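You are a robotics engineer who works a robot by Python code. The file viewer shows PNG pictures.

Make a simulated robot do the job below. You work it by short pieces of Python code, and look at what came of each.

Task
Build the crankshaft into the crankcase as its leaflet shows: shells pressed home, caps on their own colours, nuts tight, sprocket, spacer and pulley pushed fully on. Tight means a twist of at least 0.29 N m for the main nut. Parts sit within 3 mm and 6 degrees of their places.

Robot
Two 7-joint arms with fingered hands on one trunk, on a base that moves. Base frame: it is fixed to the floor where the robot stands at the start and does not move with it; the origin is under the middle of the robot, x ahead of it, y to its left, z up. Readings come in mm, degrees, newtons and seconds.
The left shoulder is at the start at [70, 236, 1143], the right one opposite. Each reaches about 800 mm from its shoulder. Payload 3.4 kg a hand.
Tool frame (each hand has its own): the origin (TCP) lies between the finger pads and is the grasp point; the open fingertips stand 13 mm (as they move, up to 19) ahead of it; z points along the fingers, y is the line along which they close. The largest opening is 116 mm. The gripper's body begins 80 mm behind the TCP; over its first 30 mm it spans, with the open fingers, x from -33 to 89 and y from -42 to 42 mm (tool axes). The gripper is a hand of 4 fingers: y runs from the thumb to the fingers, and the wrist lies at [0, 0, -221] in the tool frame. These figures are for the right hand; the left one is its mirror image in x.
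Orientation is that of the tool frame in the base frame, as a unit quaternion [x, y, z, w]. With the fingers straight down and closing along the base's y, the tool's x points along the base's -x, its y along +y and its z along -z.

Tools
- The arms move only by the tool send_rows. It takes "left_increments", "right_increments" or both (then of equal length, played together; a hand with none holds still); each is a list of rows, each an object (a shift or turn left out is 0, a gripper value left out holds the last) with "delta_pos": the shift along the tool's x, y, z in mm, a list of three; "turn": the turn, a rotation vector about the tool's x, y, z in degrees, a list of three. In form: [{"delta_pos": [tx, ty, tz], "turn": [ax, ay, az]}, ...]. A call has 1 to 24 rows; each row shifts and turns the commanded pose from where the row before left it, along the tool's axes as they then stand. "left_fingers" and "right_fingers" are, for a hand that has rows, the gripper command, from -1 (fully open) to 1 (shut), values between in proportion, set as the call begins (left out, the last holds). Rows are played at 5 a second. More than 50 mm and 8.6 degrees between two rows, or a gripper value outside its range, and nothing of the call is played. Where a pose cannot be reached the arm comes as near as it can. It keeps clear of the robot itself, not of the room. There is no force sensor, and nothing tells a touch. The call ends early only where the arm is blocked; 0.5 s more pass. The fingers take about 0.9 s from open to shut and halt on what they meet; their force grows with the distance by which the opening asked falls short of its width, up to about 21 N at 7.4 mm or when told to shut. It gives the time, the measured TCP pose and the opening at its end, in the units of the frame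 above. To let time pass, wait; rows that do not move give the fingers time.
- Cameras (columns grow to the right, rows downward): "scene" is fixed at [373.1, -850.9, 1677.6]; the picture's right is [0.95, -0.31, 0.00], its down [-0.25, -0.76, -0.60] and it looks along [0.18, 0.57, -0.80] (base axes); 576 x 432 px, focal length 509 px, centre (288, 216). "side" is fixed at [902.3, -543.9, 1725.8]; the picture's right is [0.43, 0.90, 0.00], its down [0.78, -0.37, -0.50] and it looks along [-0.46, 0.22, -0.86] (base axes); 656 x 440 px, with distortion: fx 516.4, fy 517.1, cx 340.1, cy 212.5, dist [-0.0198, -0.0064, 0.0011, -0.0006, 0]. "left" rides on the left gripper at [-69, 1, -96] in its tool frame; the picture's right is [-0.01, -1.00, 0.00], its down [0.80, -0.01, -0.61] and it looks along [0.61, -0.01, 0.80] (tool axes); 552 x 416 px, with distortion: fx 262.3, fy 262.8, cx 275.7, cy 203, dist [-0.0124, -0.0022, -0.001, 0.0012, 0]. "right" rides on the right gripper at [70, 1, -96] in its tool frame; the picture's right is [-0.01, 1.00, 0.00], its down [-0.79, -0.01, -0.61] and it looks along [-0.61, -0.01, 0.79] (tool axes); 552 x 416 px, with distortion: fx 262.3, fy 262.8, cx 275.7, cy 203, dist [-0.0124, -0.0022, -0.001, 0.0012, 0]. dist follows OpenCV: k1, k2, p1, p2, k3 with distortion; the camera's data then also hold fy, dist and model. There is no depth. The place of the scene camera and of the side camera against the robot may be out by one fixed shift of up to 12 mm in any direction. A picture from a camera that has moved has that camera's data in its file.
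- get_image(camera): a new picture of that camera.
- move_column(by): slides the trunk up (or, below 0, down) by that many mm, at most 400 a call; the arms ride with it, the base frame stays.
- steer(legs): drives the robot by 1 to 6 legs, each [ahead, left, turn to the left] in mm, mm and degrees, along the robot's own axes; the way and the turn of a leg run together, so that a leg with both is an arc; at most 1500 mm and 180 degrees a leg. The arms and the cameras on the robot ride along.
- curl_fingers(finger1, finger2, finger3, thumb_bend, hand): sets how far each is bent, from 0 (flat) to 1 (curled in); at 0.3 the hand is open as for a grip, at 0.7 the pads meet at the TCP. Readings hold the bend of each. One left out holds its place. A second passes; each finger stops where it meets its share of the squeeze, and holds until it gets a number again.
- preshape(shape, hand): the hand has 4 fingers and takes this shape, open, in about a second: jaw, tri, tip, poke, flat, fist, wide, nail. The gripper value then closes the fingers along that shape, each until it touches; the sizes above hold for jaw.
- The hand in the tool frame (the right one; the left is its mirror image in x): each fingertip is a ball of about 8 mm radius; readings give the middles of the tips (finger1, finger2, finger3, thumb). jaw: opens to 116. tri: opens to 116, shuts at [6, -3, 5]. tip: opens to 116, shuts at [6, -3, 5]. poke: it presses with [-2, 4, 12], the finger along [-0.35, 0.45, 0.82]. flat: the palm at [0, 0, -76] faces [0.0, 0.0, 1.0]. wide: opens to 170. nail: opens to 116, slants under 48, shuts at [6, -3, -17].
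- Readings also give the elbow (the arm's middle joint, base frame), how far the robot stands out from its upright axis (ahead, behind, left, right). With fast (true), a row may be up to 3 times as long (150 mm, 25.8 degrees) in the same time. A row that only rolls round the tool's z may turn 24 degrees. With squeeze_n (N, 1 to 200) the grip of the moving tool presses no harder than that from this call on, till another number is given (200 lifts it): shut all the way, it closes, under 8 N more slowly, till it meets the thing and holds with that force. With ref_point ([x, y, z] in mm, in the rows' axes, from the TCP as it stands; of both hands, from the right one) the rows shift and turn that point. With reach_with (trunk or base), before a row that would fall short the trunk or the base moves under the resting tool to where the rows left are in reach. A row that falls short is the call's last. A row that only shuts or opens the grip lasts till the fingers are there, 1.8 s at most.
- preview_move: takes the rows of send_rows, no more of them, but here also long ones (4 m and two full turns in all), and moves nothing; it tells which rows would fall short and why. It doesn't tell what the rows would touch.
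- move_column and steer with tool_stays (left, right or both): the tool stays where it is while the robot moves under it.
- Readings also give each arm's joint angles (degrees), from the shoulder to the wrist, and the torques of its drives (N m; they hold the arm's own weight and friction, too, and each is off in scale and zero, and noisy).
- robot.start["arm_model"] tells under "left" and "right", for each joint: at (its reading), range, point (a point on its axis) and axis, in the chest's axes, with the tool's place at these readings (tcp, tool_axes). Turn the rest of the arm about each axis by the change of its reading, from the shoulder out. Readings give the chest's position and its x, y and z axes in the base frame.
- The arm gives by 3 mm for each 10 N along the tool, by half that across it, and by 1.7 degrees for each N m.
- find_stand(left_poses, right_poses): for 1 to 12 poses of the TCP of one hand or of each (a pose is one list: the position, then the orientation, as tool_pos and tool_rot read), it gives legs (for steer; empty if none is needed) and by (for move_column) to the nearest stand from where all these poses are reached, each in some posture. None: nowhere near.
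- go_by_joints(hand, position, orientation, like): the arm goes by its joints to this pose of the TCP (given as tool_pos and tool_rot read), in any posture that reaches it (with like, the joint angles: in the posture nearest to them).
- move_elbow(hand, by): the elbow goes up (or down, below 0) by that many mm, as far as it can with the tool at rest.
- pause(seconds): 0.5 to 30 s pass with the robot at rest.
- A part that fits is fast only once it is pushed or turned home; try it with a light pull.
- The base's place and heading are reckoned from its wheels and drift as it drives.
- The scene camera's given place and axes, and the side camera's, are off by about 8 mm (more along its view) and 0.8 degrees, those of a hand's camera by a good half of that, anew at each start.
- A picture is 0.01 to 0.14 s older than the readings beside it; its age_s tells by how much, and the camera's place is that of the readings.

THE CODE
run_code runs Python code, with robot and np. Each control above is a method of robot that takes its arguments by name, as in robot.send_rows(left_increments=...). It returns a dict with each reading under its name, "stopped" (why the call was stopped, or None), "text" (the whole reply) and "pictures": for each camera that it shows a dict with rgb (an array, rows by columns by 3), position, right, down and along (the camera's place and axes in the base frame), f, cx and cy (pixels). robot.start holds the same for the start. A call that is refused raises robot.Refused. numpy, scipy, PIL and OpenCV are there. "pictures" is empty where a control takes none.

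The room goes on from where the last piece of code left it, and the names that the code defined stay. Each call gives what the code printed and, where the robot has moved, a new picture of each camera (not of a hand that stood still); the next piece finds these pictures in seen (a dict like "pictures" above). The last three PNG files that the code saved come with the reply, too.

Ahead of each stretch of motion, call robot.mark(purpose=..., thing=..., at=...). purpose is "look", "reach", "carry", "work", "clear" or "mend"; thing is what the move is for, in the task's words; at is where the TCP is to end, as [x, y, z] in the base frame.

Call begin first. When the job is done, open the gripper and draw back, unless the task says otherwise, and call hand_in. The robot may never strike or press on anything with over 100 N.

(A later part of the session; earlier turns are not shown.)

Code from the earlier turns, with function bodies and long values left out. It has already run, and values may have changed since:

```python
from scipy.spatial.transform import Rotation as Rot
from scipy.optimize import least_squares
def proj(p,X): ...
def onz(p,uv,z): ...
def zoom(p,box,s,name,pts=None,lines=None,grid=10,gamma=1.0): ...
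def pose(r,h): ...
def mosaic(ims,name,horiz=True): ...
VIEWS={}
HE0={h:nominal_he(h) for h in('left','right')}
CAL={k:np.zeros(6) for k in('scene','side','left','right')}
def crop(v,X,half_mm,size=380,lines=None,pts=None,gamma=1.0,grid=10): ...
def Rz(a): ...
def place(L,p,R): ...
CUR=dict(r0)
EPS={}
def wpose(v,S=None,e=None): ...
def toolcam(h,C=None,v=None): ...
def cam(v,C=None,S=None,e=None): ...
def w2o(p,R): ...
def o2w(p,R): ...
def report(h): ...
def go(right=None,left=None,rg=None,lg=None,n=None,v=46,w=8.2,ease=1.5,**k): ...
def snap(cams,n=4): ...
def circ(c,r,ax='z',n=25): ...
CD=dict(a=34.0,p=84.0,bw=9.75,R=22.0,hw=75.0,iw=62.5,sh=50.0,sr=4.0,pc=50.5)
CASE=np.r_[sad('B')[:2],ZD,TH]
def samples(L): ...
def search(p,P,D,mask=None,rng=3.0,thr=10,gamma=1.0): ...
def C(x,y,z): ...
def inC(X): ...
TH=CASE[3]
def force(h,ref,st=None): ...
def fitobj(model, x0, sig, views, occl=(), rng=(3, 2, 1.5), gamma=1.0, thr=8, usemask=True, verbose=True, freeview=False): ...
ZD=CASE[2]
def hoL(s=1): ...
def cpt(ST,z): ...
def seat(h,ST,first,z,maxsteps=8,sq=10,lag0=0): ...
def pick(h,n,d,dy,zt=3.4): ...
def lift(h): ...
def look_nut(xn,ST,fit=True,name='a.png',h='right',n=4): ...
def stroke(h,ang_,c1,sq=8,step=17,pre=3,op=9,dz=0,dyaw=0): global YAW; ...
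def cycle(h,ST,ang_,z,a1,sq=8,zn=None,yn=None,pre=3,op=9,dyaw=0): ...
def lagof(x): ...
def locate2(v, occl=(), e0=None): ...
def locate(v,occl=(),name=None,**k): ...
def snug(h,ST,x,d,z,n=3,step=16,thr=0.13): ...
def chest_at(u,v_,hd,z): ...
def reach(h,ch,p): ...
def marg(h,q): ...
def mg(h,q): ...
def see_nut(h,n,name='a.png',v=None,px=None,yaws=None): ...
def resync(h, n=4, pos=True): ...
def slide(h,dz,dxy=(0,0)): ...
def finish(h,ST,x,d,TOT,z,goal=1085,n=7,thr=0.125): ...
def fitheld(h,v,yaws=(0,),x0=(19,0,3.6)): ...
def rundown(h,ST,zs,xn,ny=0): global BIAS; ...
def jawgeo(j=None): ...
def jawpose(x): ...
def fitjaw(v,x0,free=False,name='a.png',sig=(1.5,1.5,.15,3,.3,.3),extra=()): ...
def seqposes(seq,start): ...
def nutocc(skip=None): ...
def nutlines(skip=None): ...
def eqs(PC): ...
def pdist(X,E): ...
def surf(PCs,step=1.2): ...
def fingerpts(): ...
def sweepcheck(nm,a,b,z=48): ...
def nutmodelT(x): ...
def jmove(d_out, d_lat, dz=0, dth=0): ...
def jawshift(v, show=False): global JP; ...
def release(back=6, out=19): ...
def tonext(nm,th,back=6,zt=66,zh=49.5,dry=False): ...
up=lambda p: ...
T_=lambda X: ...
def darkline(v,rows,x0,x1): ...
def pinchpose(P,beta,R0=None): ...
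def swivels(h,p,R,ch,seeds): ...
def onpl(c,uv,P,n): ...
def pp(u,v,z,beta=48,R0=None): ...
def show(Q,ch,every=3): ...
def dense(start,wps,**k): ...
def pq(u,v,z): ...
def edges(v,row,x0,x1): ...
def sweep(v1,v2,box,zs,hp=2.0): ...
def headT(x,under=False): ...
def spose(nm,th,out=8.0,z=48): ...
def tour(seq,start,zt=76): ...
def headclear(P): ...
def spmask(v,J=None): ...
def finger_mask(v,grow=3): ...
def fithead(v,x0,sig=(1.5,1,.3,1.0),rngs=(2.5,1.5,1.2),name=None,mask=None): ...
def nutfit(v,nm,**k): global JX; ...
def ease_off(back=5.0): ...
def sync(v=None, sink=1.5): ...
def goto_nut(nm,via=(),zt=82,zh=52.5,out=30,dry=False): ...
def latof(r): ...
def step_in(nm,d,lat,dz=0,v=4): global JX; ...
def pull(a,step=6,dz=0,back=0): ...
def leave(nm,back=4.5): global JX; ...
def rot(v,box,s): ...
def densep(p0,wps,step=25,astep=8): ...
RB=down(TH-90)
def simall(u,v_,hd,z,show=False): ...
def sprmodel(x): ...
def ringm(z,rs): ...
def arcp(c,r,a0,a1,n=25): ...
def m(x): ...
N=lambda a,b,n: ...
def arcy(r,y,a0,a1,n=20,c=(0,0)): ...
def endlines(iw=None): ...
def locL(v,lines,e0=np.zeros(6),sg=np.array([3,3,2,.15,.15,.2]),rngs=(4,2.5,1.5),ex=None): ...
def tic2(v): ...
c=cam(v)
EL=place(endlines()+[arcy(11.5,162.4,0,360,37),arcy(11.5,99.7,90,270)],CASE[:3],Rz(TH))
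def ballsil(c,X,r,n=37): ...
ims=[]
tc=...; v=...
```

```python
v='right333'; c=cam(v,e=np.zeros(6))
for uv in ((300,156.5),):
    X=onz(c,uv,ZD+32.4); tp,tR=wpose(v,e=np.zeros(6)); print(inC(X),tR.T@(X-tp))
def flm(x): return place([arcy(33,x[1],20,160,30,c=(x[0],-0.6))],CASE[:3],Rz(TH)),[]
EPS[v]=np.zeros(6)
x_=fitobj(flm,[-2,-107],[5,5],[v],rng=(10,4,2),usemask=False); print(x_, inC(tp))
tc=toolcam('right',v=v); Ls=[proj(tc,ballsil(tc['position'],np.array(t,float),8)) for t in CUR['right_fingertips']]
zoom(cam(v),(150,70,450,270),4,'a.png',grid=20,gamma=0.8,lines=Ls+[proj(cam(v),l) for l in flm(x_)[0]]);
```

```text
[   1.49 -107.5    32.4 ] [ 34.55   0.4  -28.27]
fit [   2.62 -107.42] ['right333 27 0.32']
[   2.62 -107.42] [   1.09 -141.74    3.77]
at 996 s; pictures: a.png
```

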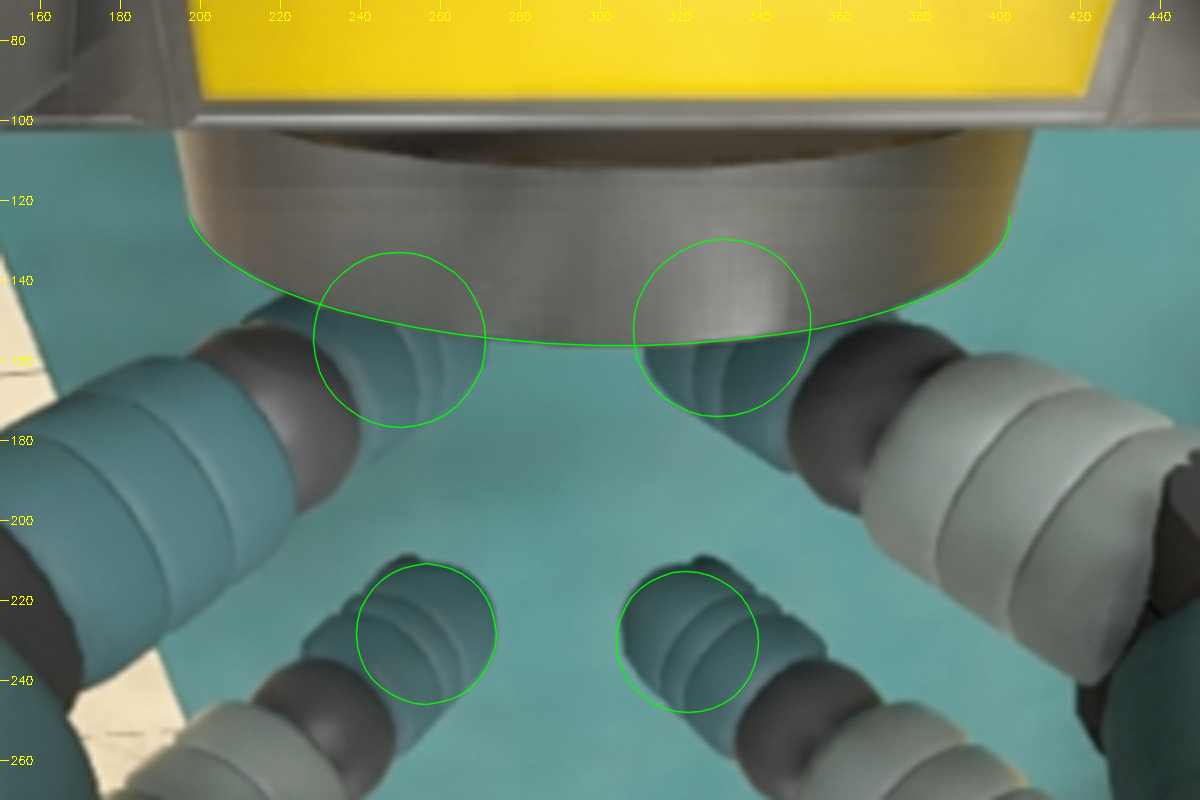

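```python
rR0=dict(CUR)
robot.mark(purpose='carry',thing='sprocket',at=w2o(C(1.3,112,4),hoL(1))[0].tolist())
go(right=[(C(1.5,-135.5,4),RB)],left=[(C(1.3,186,4.2),hoL(1)),(C(1.3,180,4.2),hoL(1))],v=7)
force('right',rR0)
vs=snap(['side','left','right']); v=vs[1]
locL(v,endlines(),e0=EPS['left333'])
c=cam(v); EL=place(endlines()+[arcy(11.5,162.4,0,360,37),arcy(11.5,99.7,90,270)],CASE[:3],Rz(TH))
mosaic([zoom(c,(200,0,420,240),4.5,None,grid=20,gamma=0.7,lines=[proj(c,l) for l in EL]),zoom(c,(235,140,330,240),10,None,grid=10,gamma=0.7)],'a.png')
mosaic([crop(vs[0],C(0,165,0),45,700),zoom(cam(vs[2]),(150,70,450,270),3.5,None,grid=20,gamma=0.8)],'b.png')
```

```text
right t 997.9 w [ 559.83 -737.65  902.8 ] meas-cmd [-0.12 -0.08 -0.52] [0.55 0.43 0.28] grip 14.5 
   q [34.0, 82.8, -50.8, 112.9, 78.4, -77.2, 34.8] tq [6.81, 7.27, 5.75, 1.55, 0.23, 0.14, 0.01] chest z 1234.0
left t 997.9 w [ 541.83 -423.4   900.8 ] meas-cmd [ 1.95 -0.66 -2.72] [ 0.32  0.01 -0.13] grip 36.0 
   q [20.9, 13.9, -39.6, 68.8, -60.9, 66.6, 77.0] tq [5.85, -2.19, 2.33, 8.46, 1.23, 0.1, 0.05] chest z 1234.0
   push on the world F [-0.93  0.65  0.07] M [ 0.04 -0.23  0.01]
views ['side335', 'left335', 'right335']
left335 67 eps [-1.16  0.86 -1.18 -0.   -0.02  0.28] in case axes [-1.1   0.94 -1.18] sd [0.18 0.35 0.24] med 0.14799386526209624
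  tool in case [  2.04 180.12   0.55] rot [0.28 0.07 0.06] cmd [  1.3 180.    4.2]
at 998 s; pictures: scene, right, left, side, a.png, b.png
```

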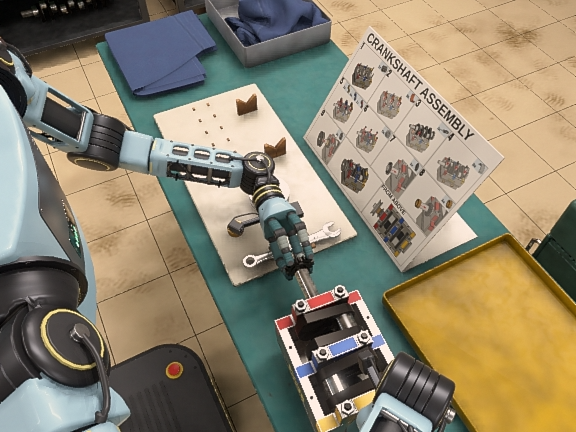

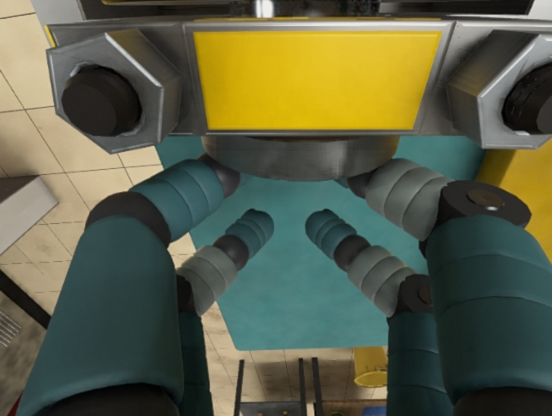

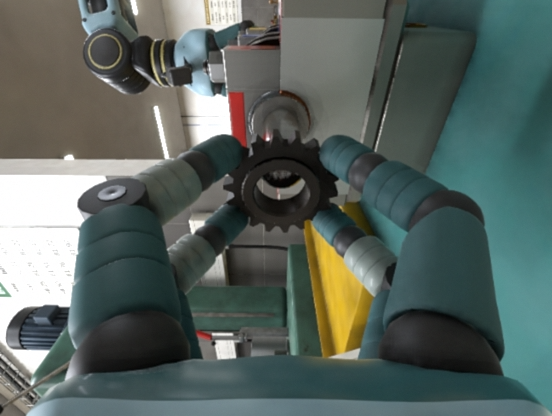

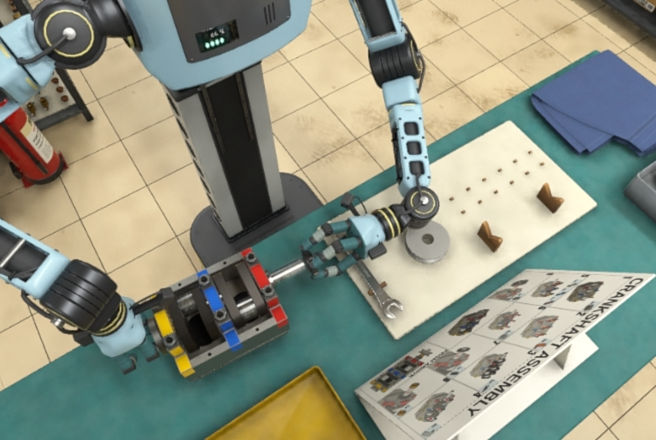

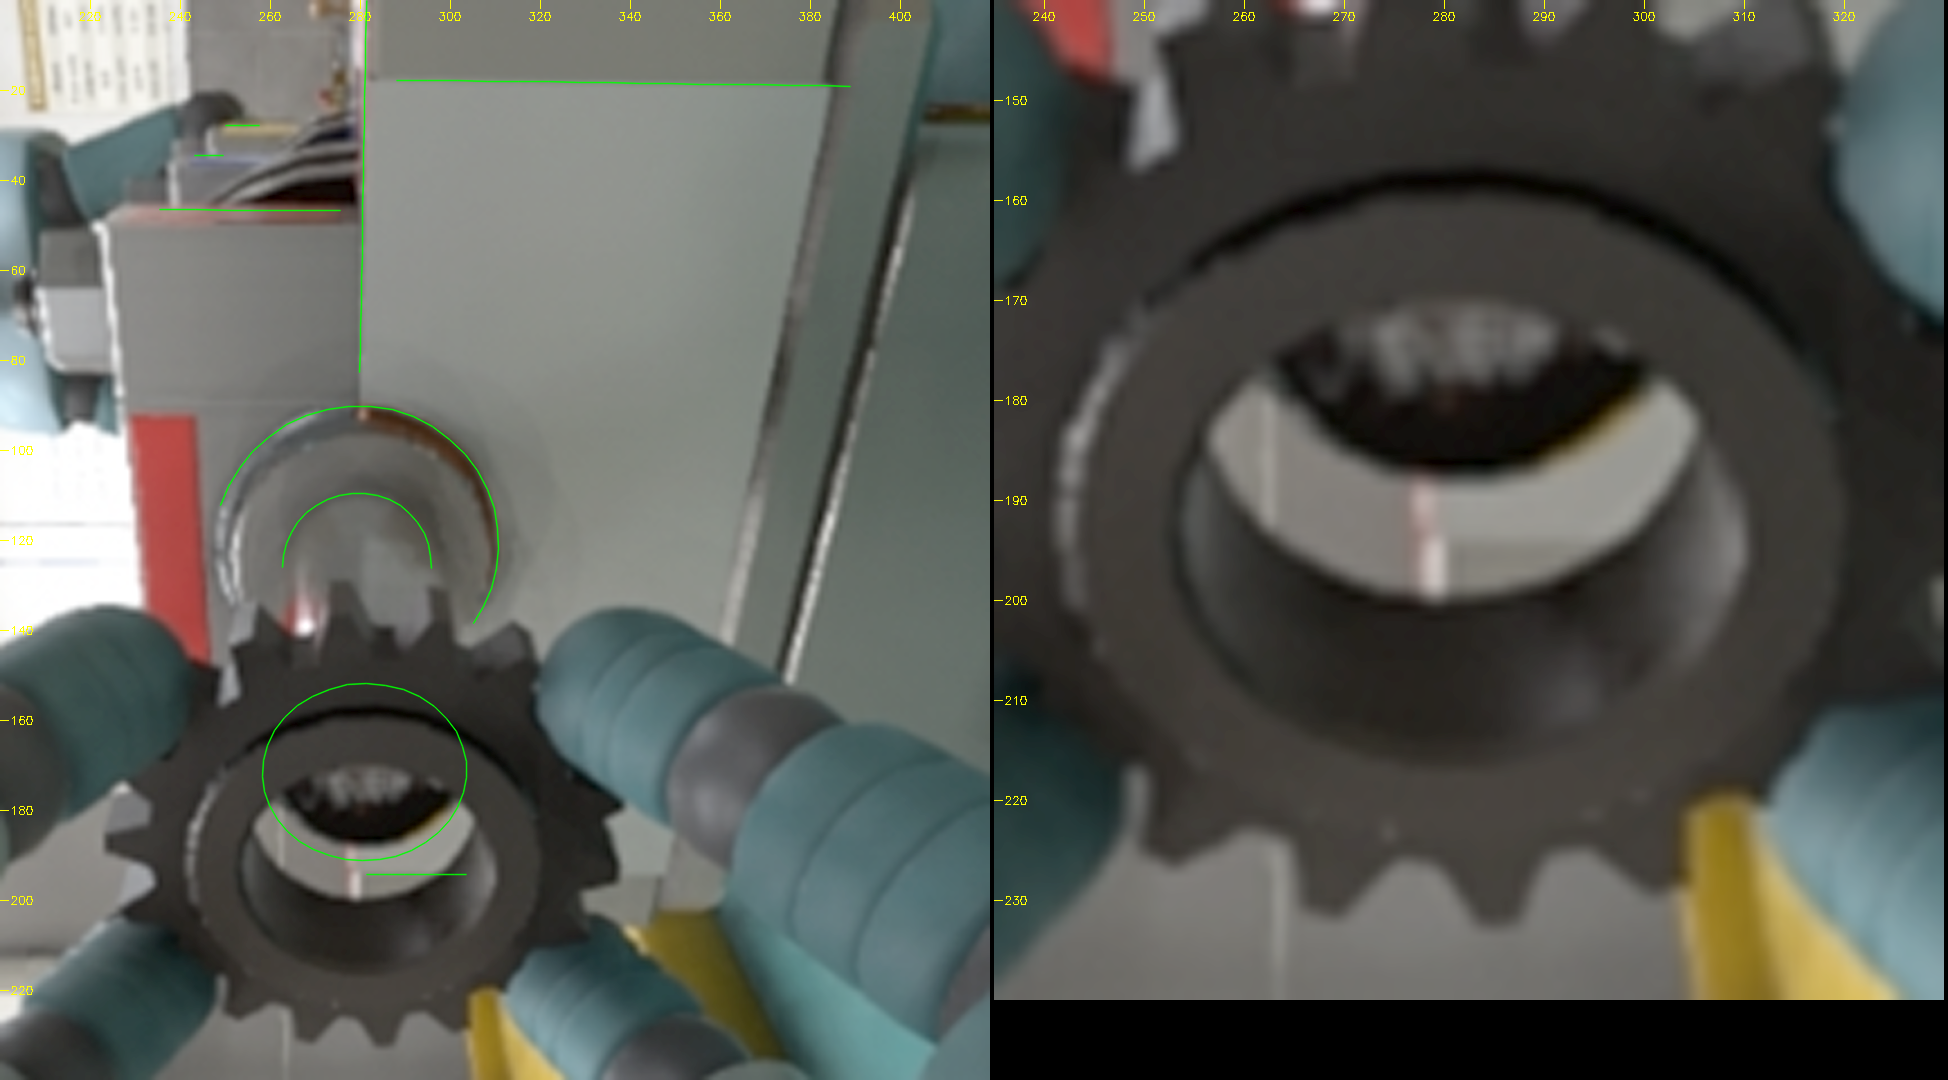

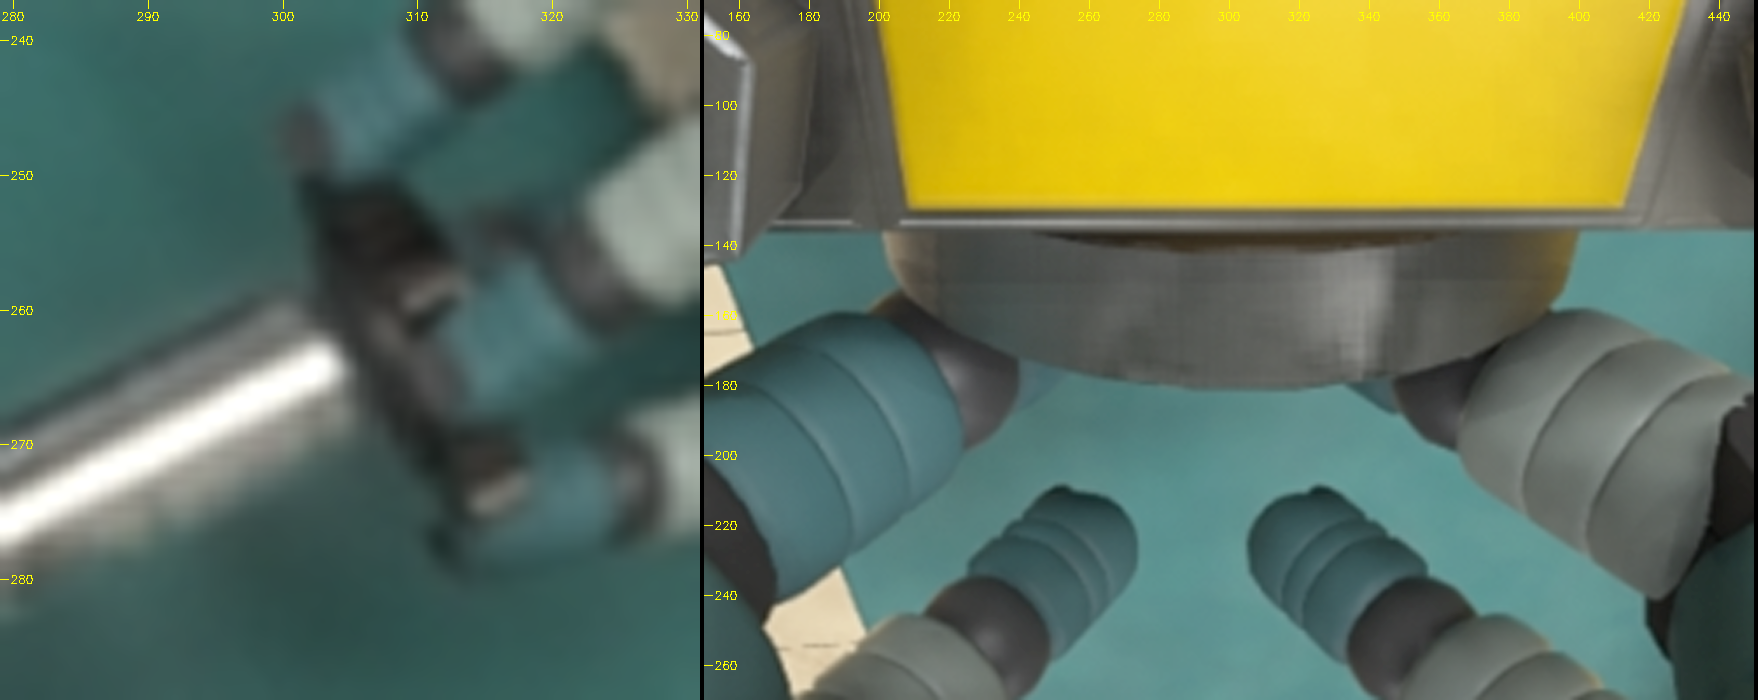

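```python
rL0=dict(CUR); rR1=dict(CUR)
robot.mark(purpose='work',thing='sprocket',at=w2o(C(0,112,3.7),hoL(1))[0].tolist())
go(left=[(C(0.0,178,3.7),hoL(1)),(C(0.0,167,3.7),hoL(1))],v=3)
force('left',rL0); force('right',rR1); print(CUR['left_fingertips'])
def lookL(e0=None,show=True):
    vs=snap(['side','left']); v=vs[1]
    locL(v,endlines(),e0=EPS[LASTL[0]] if e0 is None else e0,ex=finger_mask(v,2)); LASTL[0]=v
    c=cam(v); EL=place(endlines()+[arcy(11.5,162.4,0,360,37),arcy(11.5,99.7,90,270)],CASE[:3],Rz(TH))
    if show:
        mosaic([zoom(c,(180,0,420,260),4,None,grid=20,gamma=0.7,lines=[proj(c,l) for l in EL]),zoom(c,(215,120,345,250),8,None,grid=10,gamma=0.7)],'a.png')
    return vs
LASTL=['left335']; vs=lookL()
```

```text
left t 999.8 w [ 541.64 -437.8   900.4 ] meas-cmd [ 2.27 -2.   -2.62] [ 0.32  0.01 -0.13] grip 35.9 
   q [21.1, 12.6, -40.5, 68.4, -61.5, 65.3, 77.0] tq [6.89, -4.06, 2.9, 8.63, 1.51, -0.05, 0.0] chest z 1234.0
   push on the world F [ 5.42 -2.24 -1.23] M [-0.57 -0.09 -0.93]
   push on the world F [ 0.7   0.51 -0.25] M [-0.18  0.28  0.  ]
[[-19.4, 24.5, 3.9], [18.8, 22.7, 3.6], [19.0, -24.7, 3.6], [-18.9, -25.2, 4.1]]
views ['side336', 'left336']
left336 66 eps [-1.53  1.22 -0.94 -0.    0.    0.24] in case axes [-1.45  1.32 -0.94] sd [0.17 0.46 0.2 ] med 0.18401848114141417
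  tool in case [  0.76 166.5    0.23] rot [0.34 0.06 0.02] cmd [ -0.  167.    3.7]
at 1000 s; pictures: scene, left, side
```

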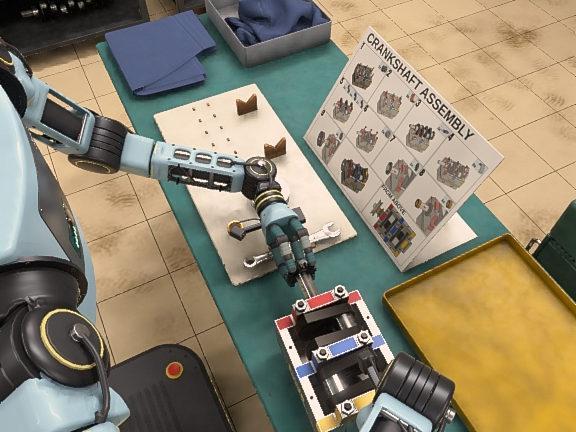

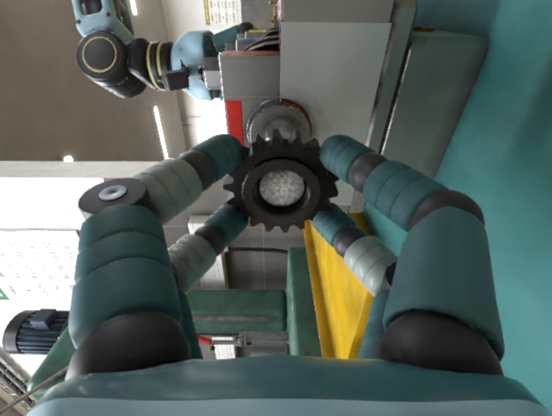

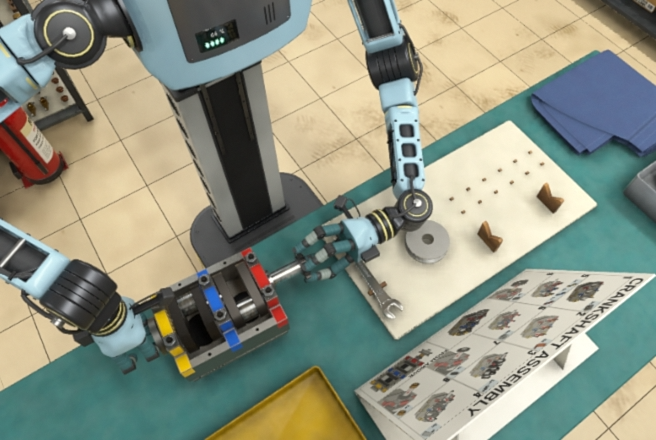

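```python
go(left=[(C(0.0,140,3.5),hoL(1),9),(C(0.0,119,3.5),hoL(1),6)])
force('left',rL0); force('right',rR1); print(CUR['left_fingertips']); report('right')
vs=lookL()
mosaic([crop(vs[0],C(0,120,0),55,800)],'b.png')
```

```text
left t 1002.3 w [ 544.94 -484.84  901.6 ] meas-cmd [ 2.53 -1.14 -1.22] [ 0.32  0.01 -0.13] grip 35.9 
   q [21.7, 6.0, -41.6, 65.1, -65.2, 62.2, 77.1] tq [6.13, -6.42, 2.35, 9.0, 1.26, 0.16, 0.05] chest z 1234.2
   push on the world F [ 6.09 -6.3  -1.46] M [-0.43 -0.03 -1.25]
   push on the world F [-2.09 -0.84  0.47] M [ 0.22 -0.46 -0.01]
[[-19.4, 24.5, 3.9], [18.8, 22.7, 3.6], [19.0, -24.7, 3.6], [-18.9, -25.2, 4.1]]
right t 1002.3 w [ 559.93 -737.55  902.8 ] meas-cmd [-0.02  0.02 -0.52] [0.55 0.43 0.28] grip 15.1 
   q [34.0, 82.8, -50.8, 112.9, 78.3, -77.2, 34.8] tq [6.79, 7.75, 5.65, 1.71, 0.26, 0.16, 0.02] chest z 1234.2
views ['side337', 'left337']
left337 54 eps [-1.16  1.74 -1.22  0.02 -0.09  0.28] in case axes [-1.04  1.81 -1.22] sd [0.09 0.23 0.11] med 0.1917102973644236
  tool in case [  0.87 119.96   0.27] rot [0.35 0.07 0.12] cmd [  0.  119.    3.5]
at 1002 s; pictures: scene, left, side, b.png
```

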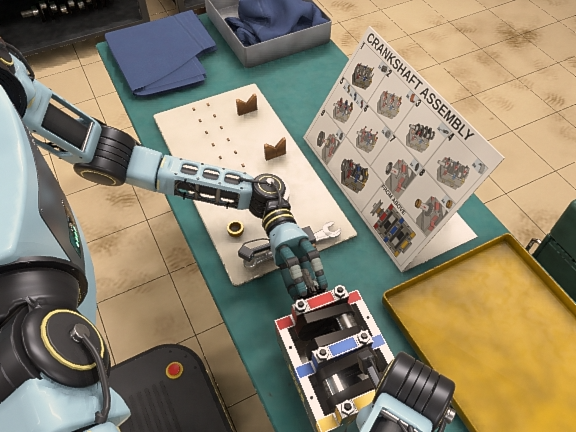

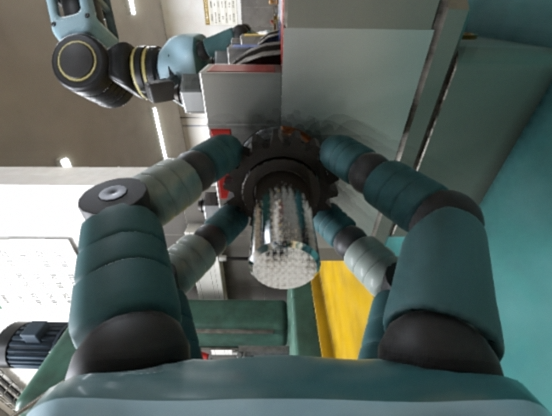

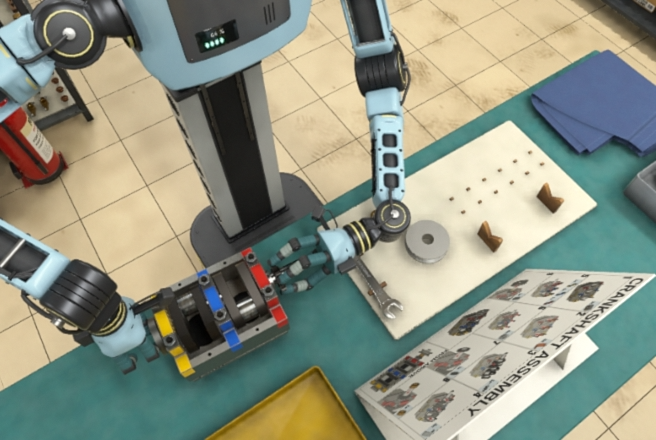

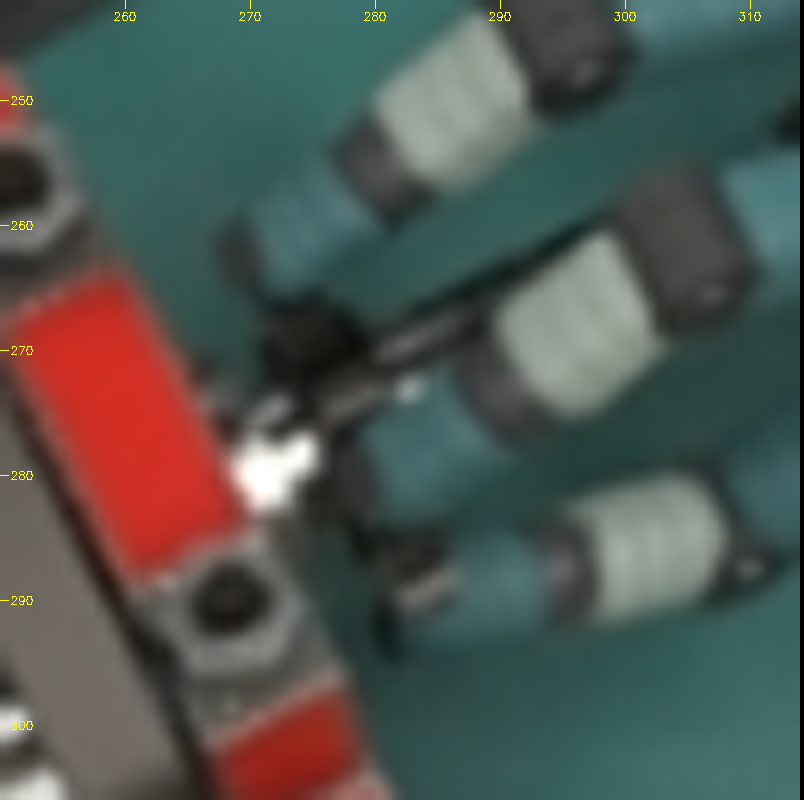

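```python
rL1=dict(CUR)
def nose_in_tool(v,x0):
    # the end face of the nose as the left camera sees it, in tool axes
    tc=toolcam('left',v=v); x=np.array(x0,float)
    mod=lambda x:[circ([x[0],x[1],x[2]],x[3],n=61)]
    for rg in (6,3,1.5):
        P,D=samples(mod(x)); k=np.where(P[:,0]>x[0]-2)[0]; i,u,n=search(tc,P[k],D[k],None,rg,8,0.8); i=k[i]
        x=least_squares(lambda z:np.r_[((proj(tc,samples(mod(z))[0][i])-u)*n).sum(1)/0.5,(z-x0)/[1,1,10,.1]],x,loss='cauchy').x
    return x,proj(tc,mod(x)[0])
for y in (112,107):
    go(left=[(C(0.0,y,3.5),hoL(1))],v=3.5,lg=0,squeeze_n=30,ease=0.8)
    print(y,'meas',inC(o2w(*pose(CUR,'left'))[0])); force('left',rL1); force('right',rR1); print(CUR['left_fingertips'])
report('right'); vs=lookL()
mosaic([crop(vs[0],C(0,120,0),55,800)],'b.png')
```

```text
left t 1003.6 w [ 545.19 -489.05  900.2 ] meas-cmd [ 2.31  1.64 -2.62] [ 0.33 -0.23 -0.05] grip 36.0 
   q [22.0, 5.1, -41.9, 64.2, -65.4, 61.7, 76.8] tq [6.05, -8.99, 1.37, 8.77, 1.13, 0.0, 0.01] chest z 1234.2
112 meas [  2.42 113.46   0.88]
   push on the world F [ 4.74 -6.25 -3.55] M [-0.62 -0.08 -0.81]
   push on the world F [-1.94 -0.49  0.56] M [ 0.28 -0.31  0.02]
[[-19.4, 24.5, 3.9], [18.8, 22.7, 3.6], [19.6, -24.8, 4.2], [-19.5, -24.2, 3.0]]
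left t 1005.0 w [ 544.58 -490.04  899.6 ] meas-cmd [ 1.33  5.63 -3.22] [ 0.25 -0.07 -0.04] grip 36.0 
   q [22.1, 4.9, -42.0, 64.1, -65.5, 61.5, 76.8] tq [6.98, -14.55, 0.18, 10.38, 1.39, -0.18, 0.01] chest z 1235.2
107 meas [  1.75 112.51   0.28]
   push on the world F [  9.75 -16.78  -3.03] M [-0.77 -0.1  -1.48]
   push on the world F [-0.55  2.87  1.1 ] M [-0.09  0.02  0.01]
[[-19.4, 24.5, 3.9], [18.8, 22.7, 3.6], [19.6, -24.8, 4.2], [-19.5, -24.2, 3.0]]
right t 1005.0 w [ 557.86 -735.53  903.6 ] meas-cmd [-2.12  2.02  0.28] [0.39 0.42 0.12] grip 15.1 
   q [33.9, 82.8, -50.8, 112.7, 78.4, -77.1, 34.6] tq [7.25, 6.15, 5.95, 2.6, 0.73, 0.37, 0.0] chest z 1235.2
views ['side338', 'left338']
left338 45 eps [-0.89  0.95 -0.96  0.01 -0.03  0.21] in case axes [-0.83  1.   -0.96] sd [0.1  0.34 0.11] med 0.18249310458857365
  tool in case [  1.29 113.19  -0.37] rot [0.19 0.11 0.11] cmd [ -0.  107.    3.5]
at 1005 s; pictures: scene, left, side, b.png
```

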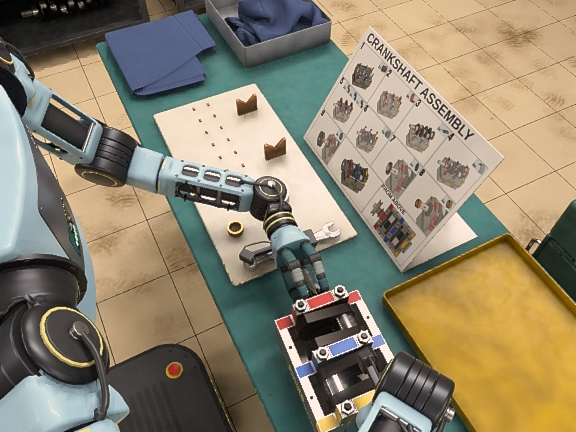

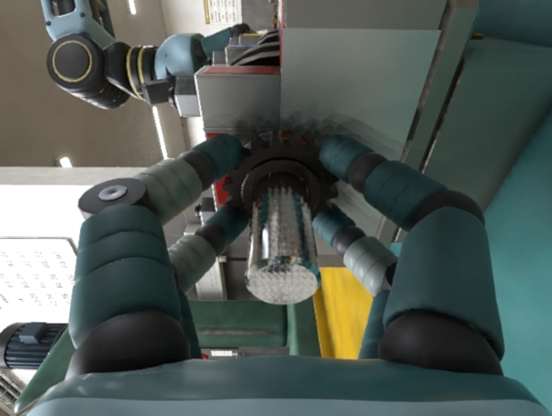

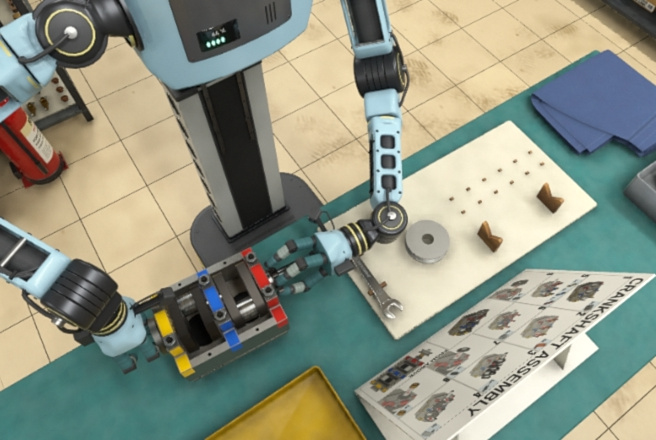

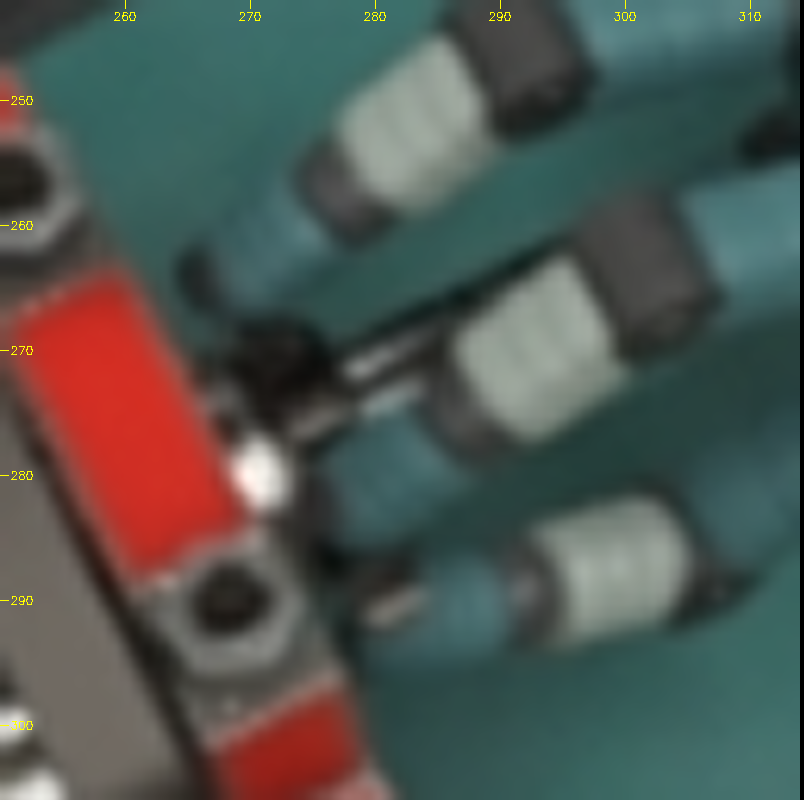

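```python
def sprm(x): return [circ([x[0],x[1],x[2]],x[3],n=61)]
ims=[]
for v,z0 in (('left337',-42),('left338',-49)):
    xn,ln=nose_in_tool(v,np.array([-1,0,z0,11.5])); print(v,'nose end in tool',xn)
    tc=toolcam('left',v=v)
    ims.append(zoom(tc,(210,120,355,320),6,None,grid=10,gamma=0.6,lines=[ln,proj(tc,circ([-1.46,-0.1,-0.5],17.7,n=61))]))
mosaic(ims,'c.png')
```

```text
left337 nose end in tool [  4.94  -1.3  -37.76  11.49]
left338 nose end in tool [ -0.5   -0.24 -47.54  11.47]
at 1005 s; pictures: c.png
```

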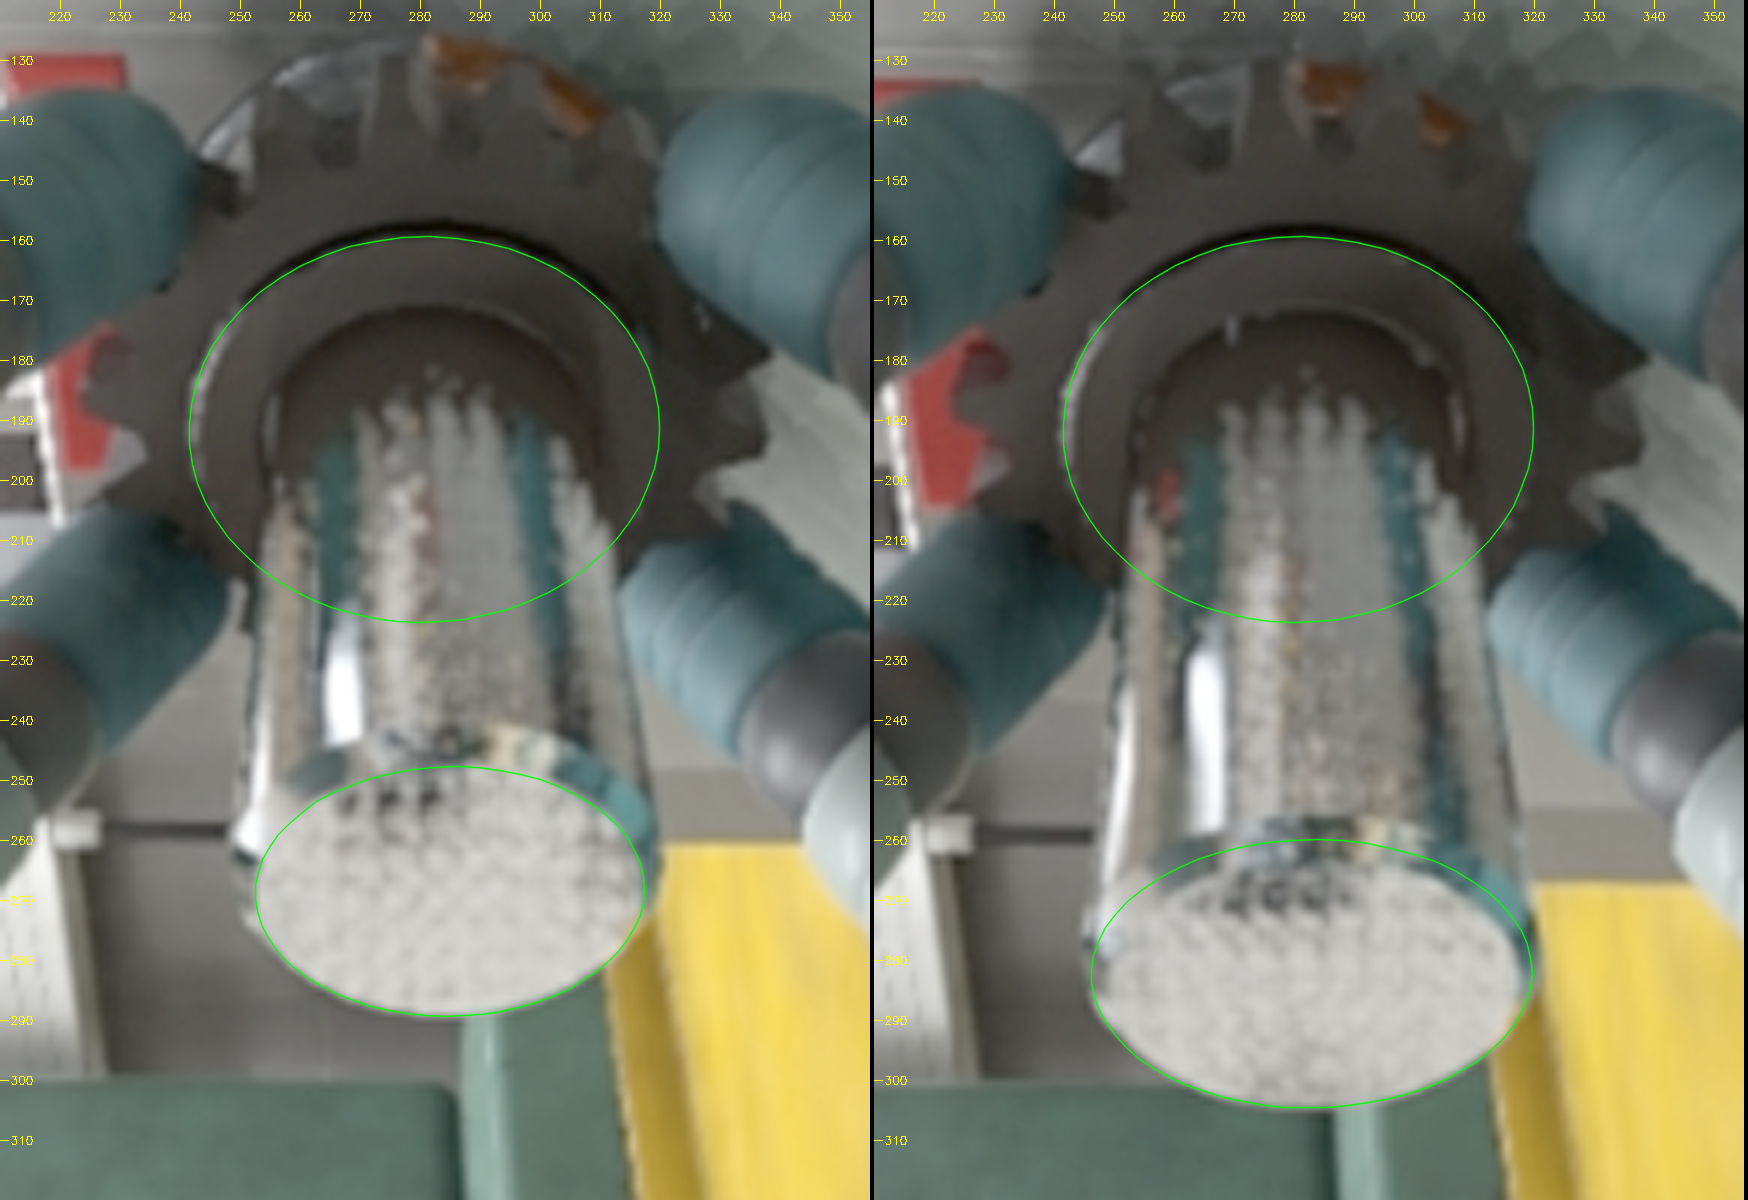

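```python
def nose2(v,z0,xy=(-1.2,-0.2),R=10.4,sx=0.3):
    tc=toolcam('left',v=v); x0=np.array([xy[0],xy[1],z0,R]); x=x0.copy()
    mod=lambda x:[circ([x[0],x[1],x[2]],x[3],n=61)]
    for rg in (6,3,1.5):
        P,D=samples(mod(x)); k=np.where(P[:,0]>x[0]+3)[0]; i,u,n=search(tc,P[k],D[k],None,rg,12,0.8); i=k[i]
        x=least_squares(lambda z:np.r_[((proj(tc,samples(mod(z))[0][i])-u)*n).sum(1)/0.5,(z-x0)/[sx/10,1,10,.01]],x,loss='cauchy').x
    return x
print(nose2('left337',-43),nose2('left338',-49))
go(left=[(C(0.0,104.5,3.5),hoL(1))],v=3,ease=0.5)
print('meas',inC(o2w(*pose(CUR,'left'))[0])); force('left',rL1); force('right',rR1)
v=snap(['left'])[0]; print('nose',nose2(v,-49))
go(left=[(C(0.0,116.5,3.5),hoL(1))],v=4,ease=0.8)
print('meas',inC(o2w(*pose(CUR,'left'))[0])); force('left',rL1); force('right',rR1); print(CUR['left_fingertips'])
vs=lookL(show=False); v2=vs[1]; print('nose',nose2(v2,-48))
mosaic([zoom(toolcam('left',v=w_),(210,120,355,320),6,None,grid=10,gamma=0.6,lines=[proj(tc,circ([-1.46,-0.1,-0.5],17.7,n=61))]) for w_ in (v,v2)],'c.png')
```

```text
[ -1.2   -0.91 -42.74  10.4 ] [ -1.2   -0.28 -48.74  10.4 ]
left t 1006.1 w [ 544.47 -490.34  899.5 ] meas-cmd [ 1.04  7.82 -3.32] [ 0.25 -0.07  0.12] grip 35.9 
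   q [22.1, 4.8, -42.1, 63.9, -65.4, 61.4, 76.8] tq [5.66, -15.32, -1.4, 11.21, 0.91, -0.21, 0.0] chest z 1235.9
meas [  1.63 112.22   0.18]
   push on the world F [  3.59 -19.59  -0.28] M [ 0.36 -0.02 -0.17]
   push on the world F [-2.33  2.93  1.15] M [ 0.31 -0.39  0.01]
views ['left339']
nose [ -1.2   -0.08 -49.07  10.4 ]
left t 1008.6 w [ 544.11 -487.73  900.  ] meas-cmd [ 1.55 -1.55 -2.82] [ 0.4   0.1  -0.21] grip 36.0 
   q [21.9, 5.9, -41.9, 64.9, -65.1, 61.9, 77.1] tq [6.81, -5.3, 2.53, 9.22, 1.57, 0.12, 0.04] chest z 1235.0
meas [  1.42 114.84   0.68]
   push on the world F [-1.13  1.92  1.27] M [-0.02 -0.01  0.32]
   push on the world F [-0.29  0.25  0.26] M [-0.08 -0.03  0.  ]
[[-19.4, 24.5, 3.9], [18.8, 22.7, 3.6], [18.2, -24.8, 4.1], [-18.6, -24.8, 2.7]]
views ['side340', 'left340']
left340 49 eps [-1.25  2.08 -0.36  0.01 -0.07  0.23] in case axes [-1.12  2.15 -0.36] sd [0.09 0.26 0.11] med 0.14210364976718576
  tool in case [  0.88 117.52   0.16] rot [0.39 0.   0.05] cmd [  0.  116.5   3.5]
nose [ -1.2    2.72 -47.44  10.4 ]
at 1009 s; pictures: scene, left, side, c.png
```

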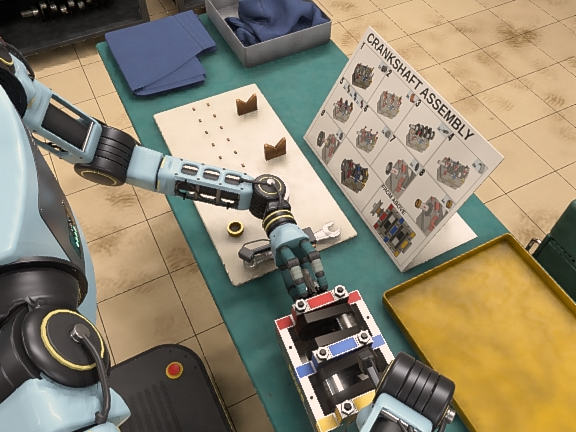

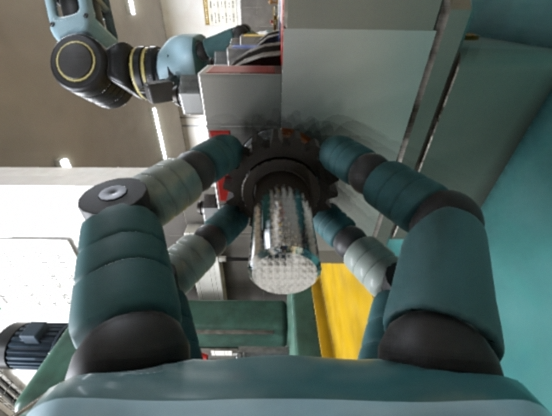

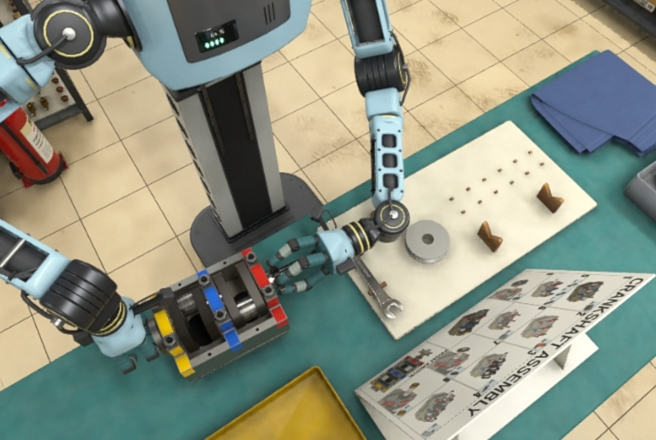

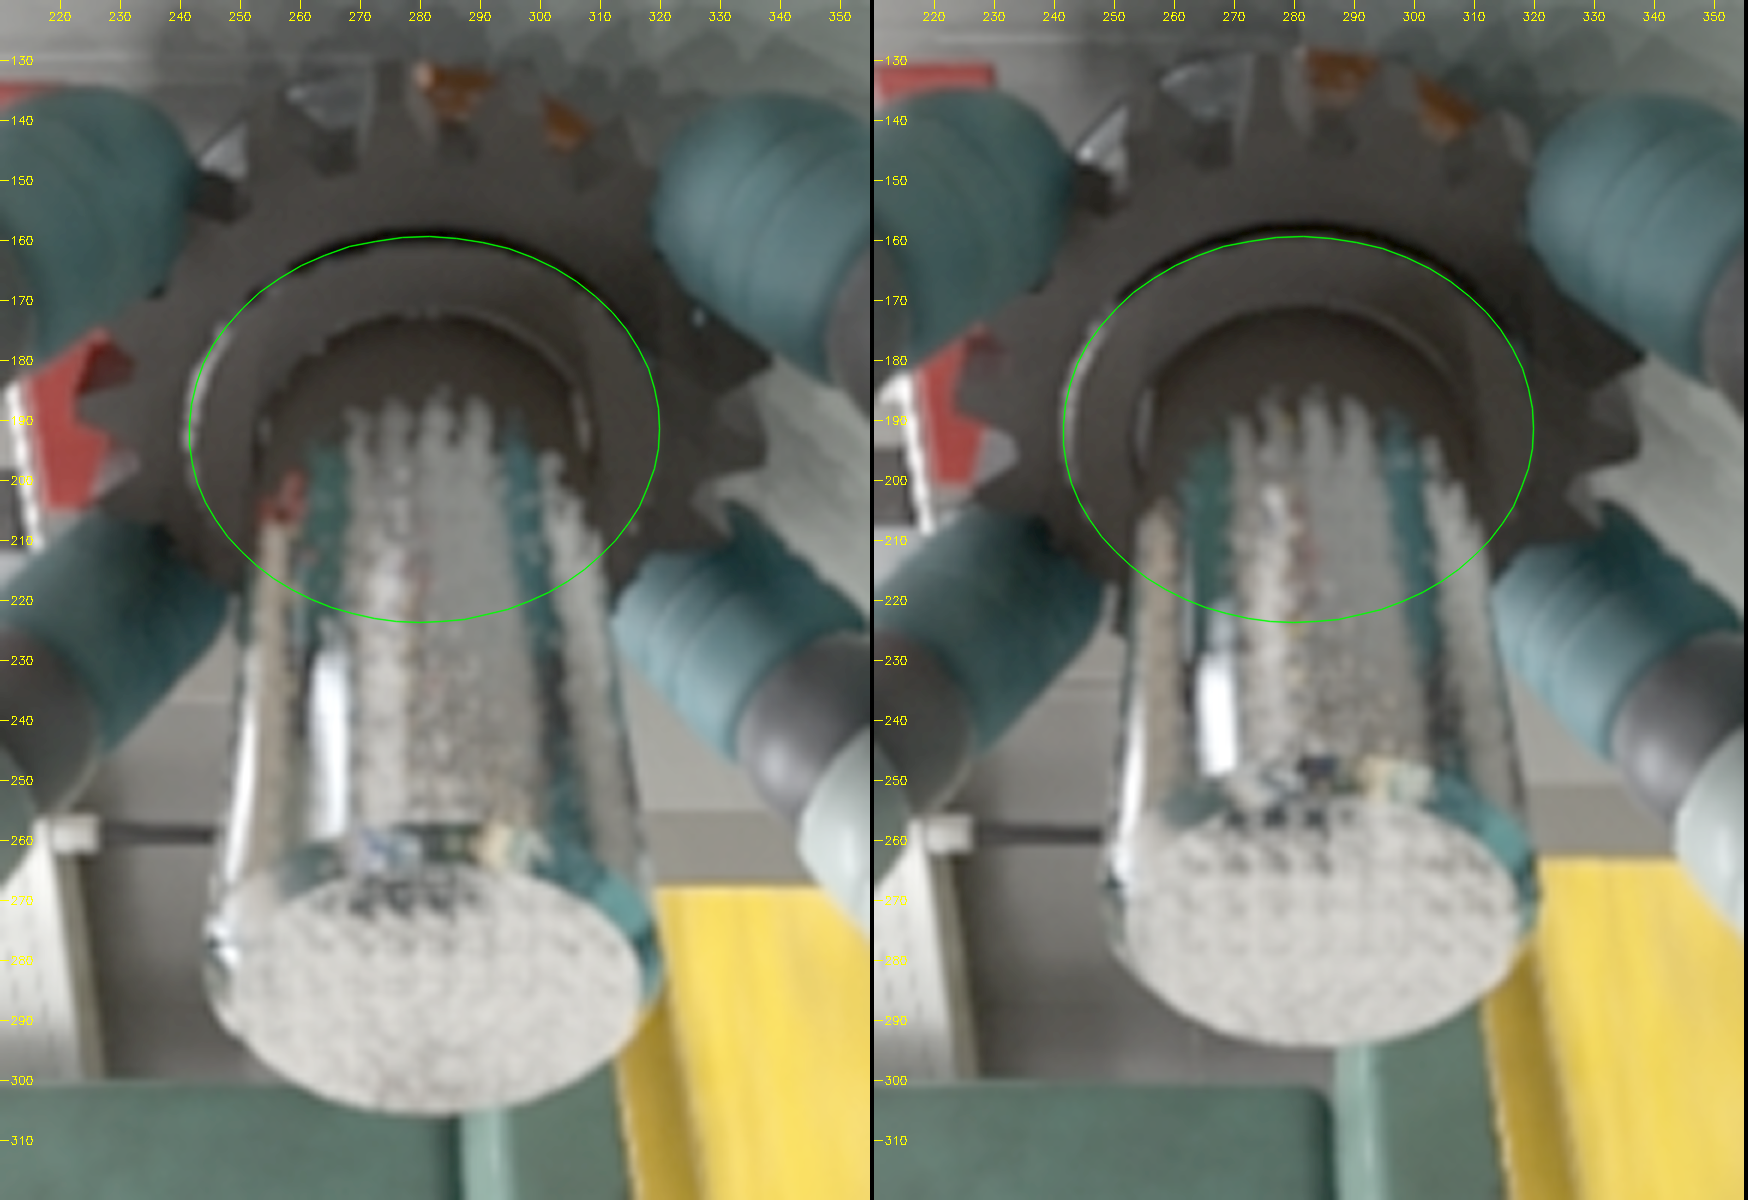

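```python
robot.mark(purpose='work',thing='sprocket',at=w2o(C(0,112,2.9),hoL(1))[0].tolist())
go(left=[(C(0.0,137,3.0),hoL(1))],v=10,ease=1)
rL2=dict(CUR)
go(left=[(C(0.0,117,2.9),hoL(1),9),(C(0.0,104,2.9),hoL(1),3.5)],ease=1)
print('meas',inC(o2w(*pose(CUR,'left'))[0])); force('left',rL1); force('right',rR1)
def nosepx(v):
    # far rim of the nose's end face: lowest row, and the middle column of the shank
    g=VIEWS[v]['pic']['rgb'].astype(float).mean(2); return g
v=snap(['left'])[0]; print('nose',nose2(v,-49)); PV=[v]
mosaic([zoom(toolcam('left',v=w_),(210,120,355,320),6,None,grid=10,gamma=0.6,lines=[proj(tc,circ([-1.46,-0.1,-0.5],17.7,n=61))]) for w_ in ('left339',v)],'c.png')
```

```text
left t 1010.1 w [ 542.87 -466.82  899.9 ] meas-cmd [ 1.6  -1.09 -2.42] [ 0.32  0.17 -0.29] grip 36.0 
   q [21.3, 8.5, -41.0, 66.6, -64.0, 63.4, 77.2] tq [6.66, -5.11, 2.11, 8.18, 1.25, 0.2, 0.02] chest z 1235.1
left t 1012.2 w [ 544.88 -490.14  900.8 ] meas-cmd [ 1.4   8.52 -1.42] [ 0.41 -0.07 -0.04] grip 35.7 
   q [22.2, 5.2, -42.7, 64.5, -65.0, 60.9, 77.0] tq [6.51, -16.94, -0.46, 12.94, 1.78, -0.15, 0.05] chest z 1235.7
meas [  2.04 112.39   1.48]
   push on the world F [  2.31 -19.58   4.41] M [0.42 0.03 0.28]
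   push on the world F [-2.47  3.53  2.03] M [ 0.12 -0.42  0.02]
views ['left341']
nose [ -1.2   -0.94 -49.22  10.4 ]
at 1012 s; pictures: scene, right, left, side, c.png
```

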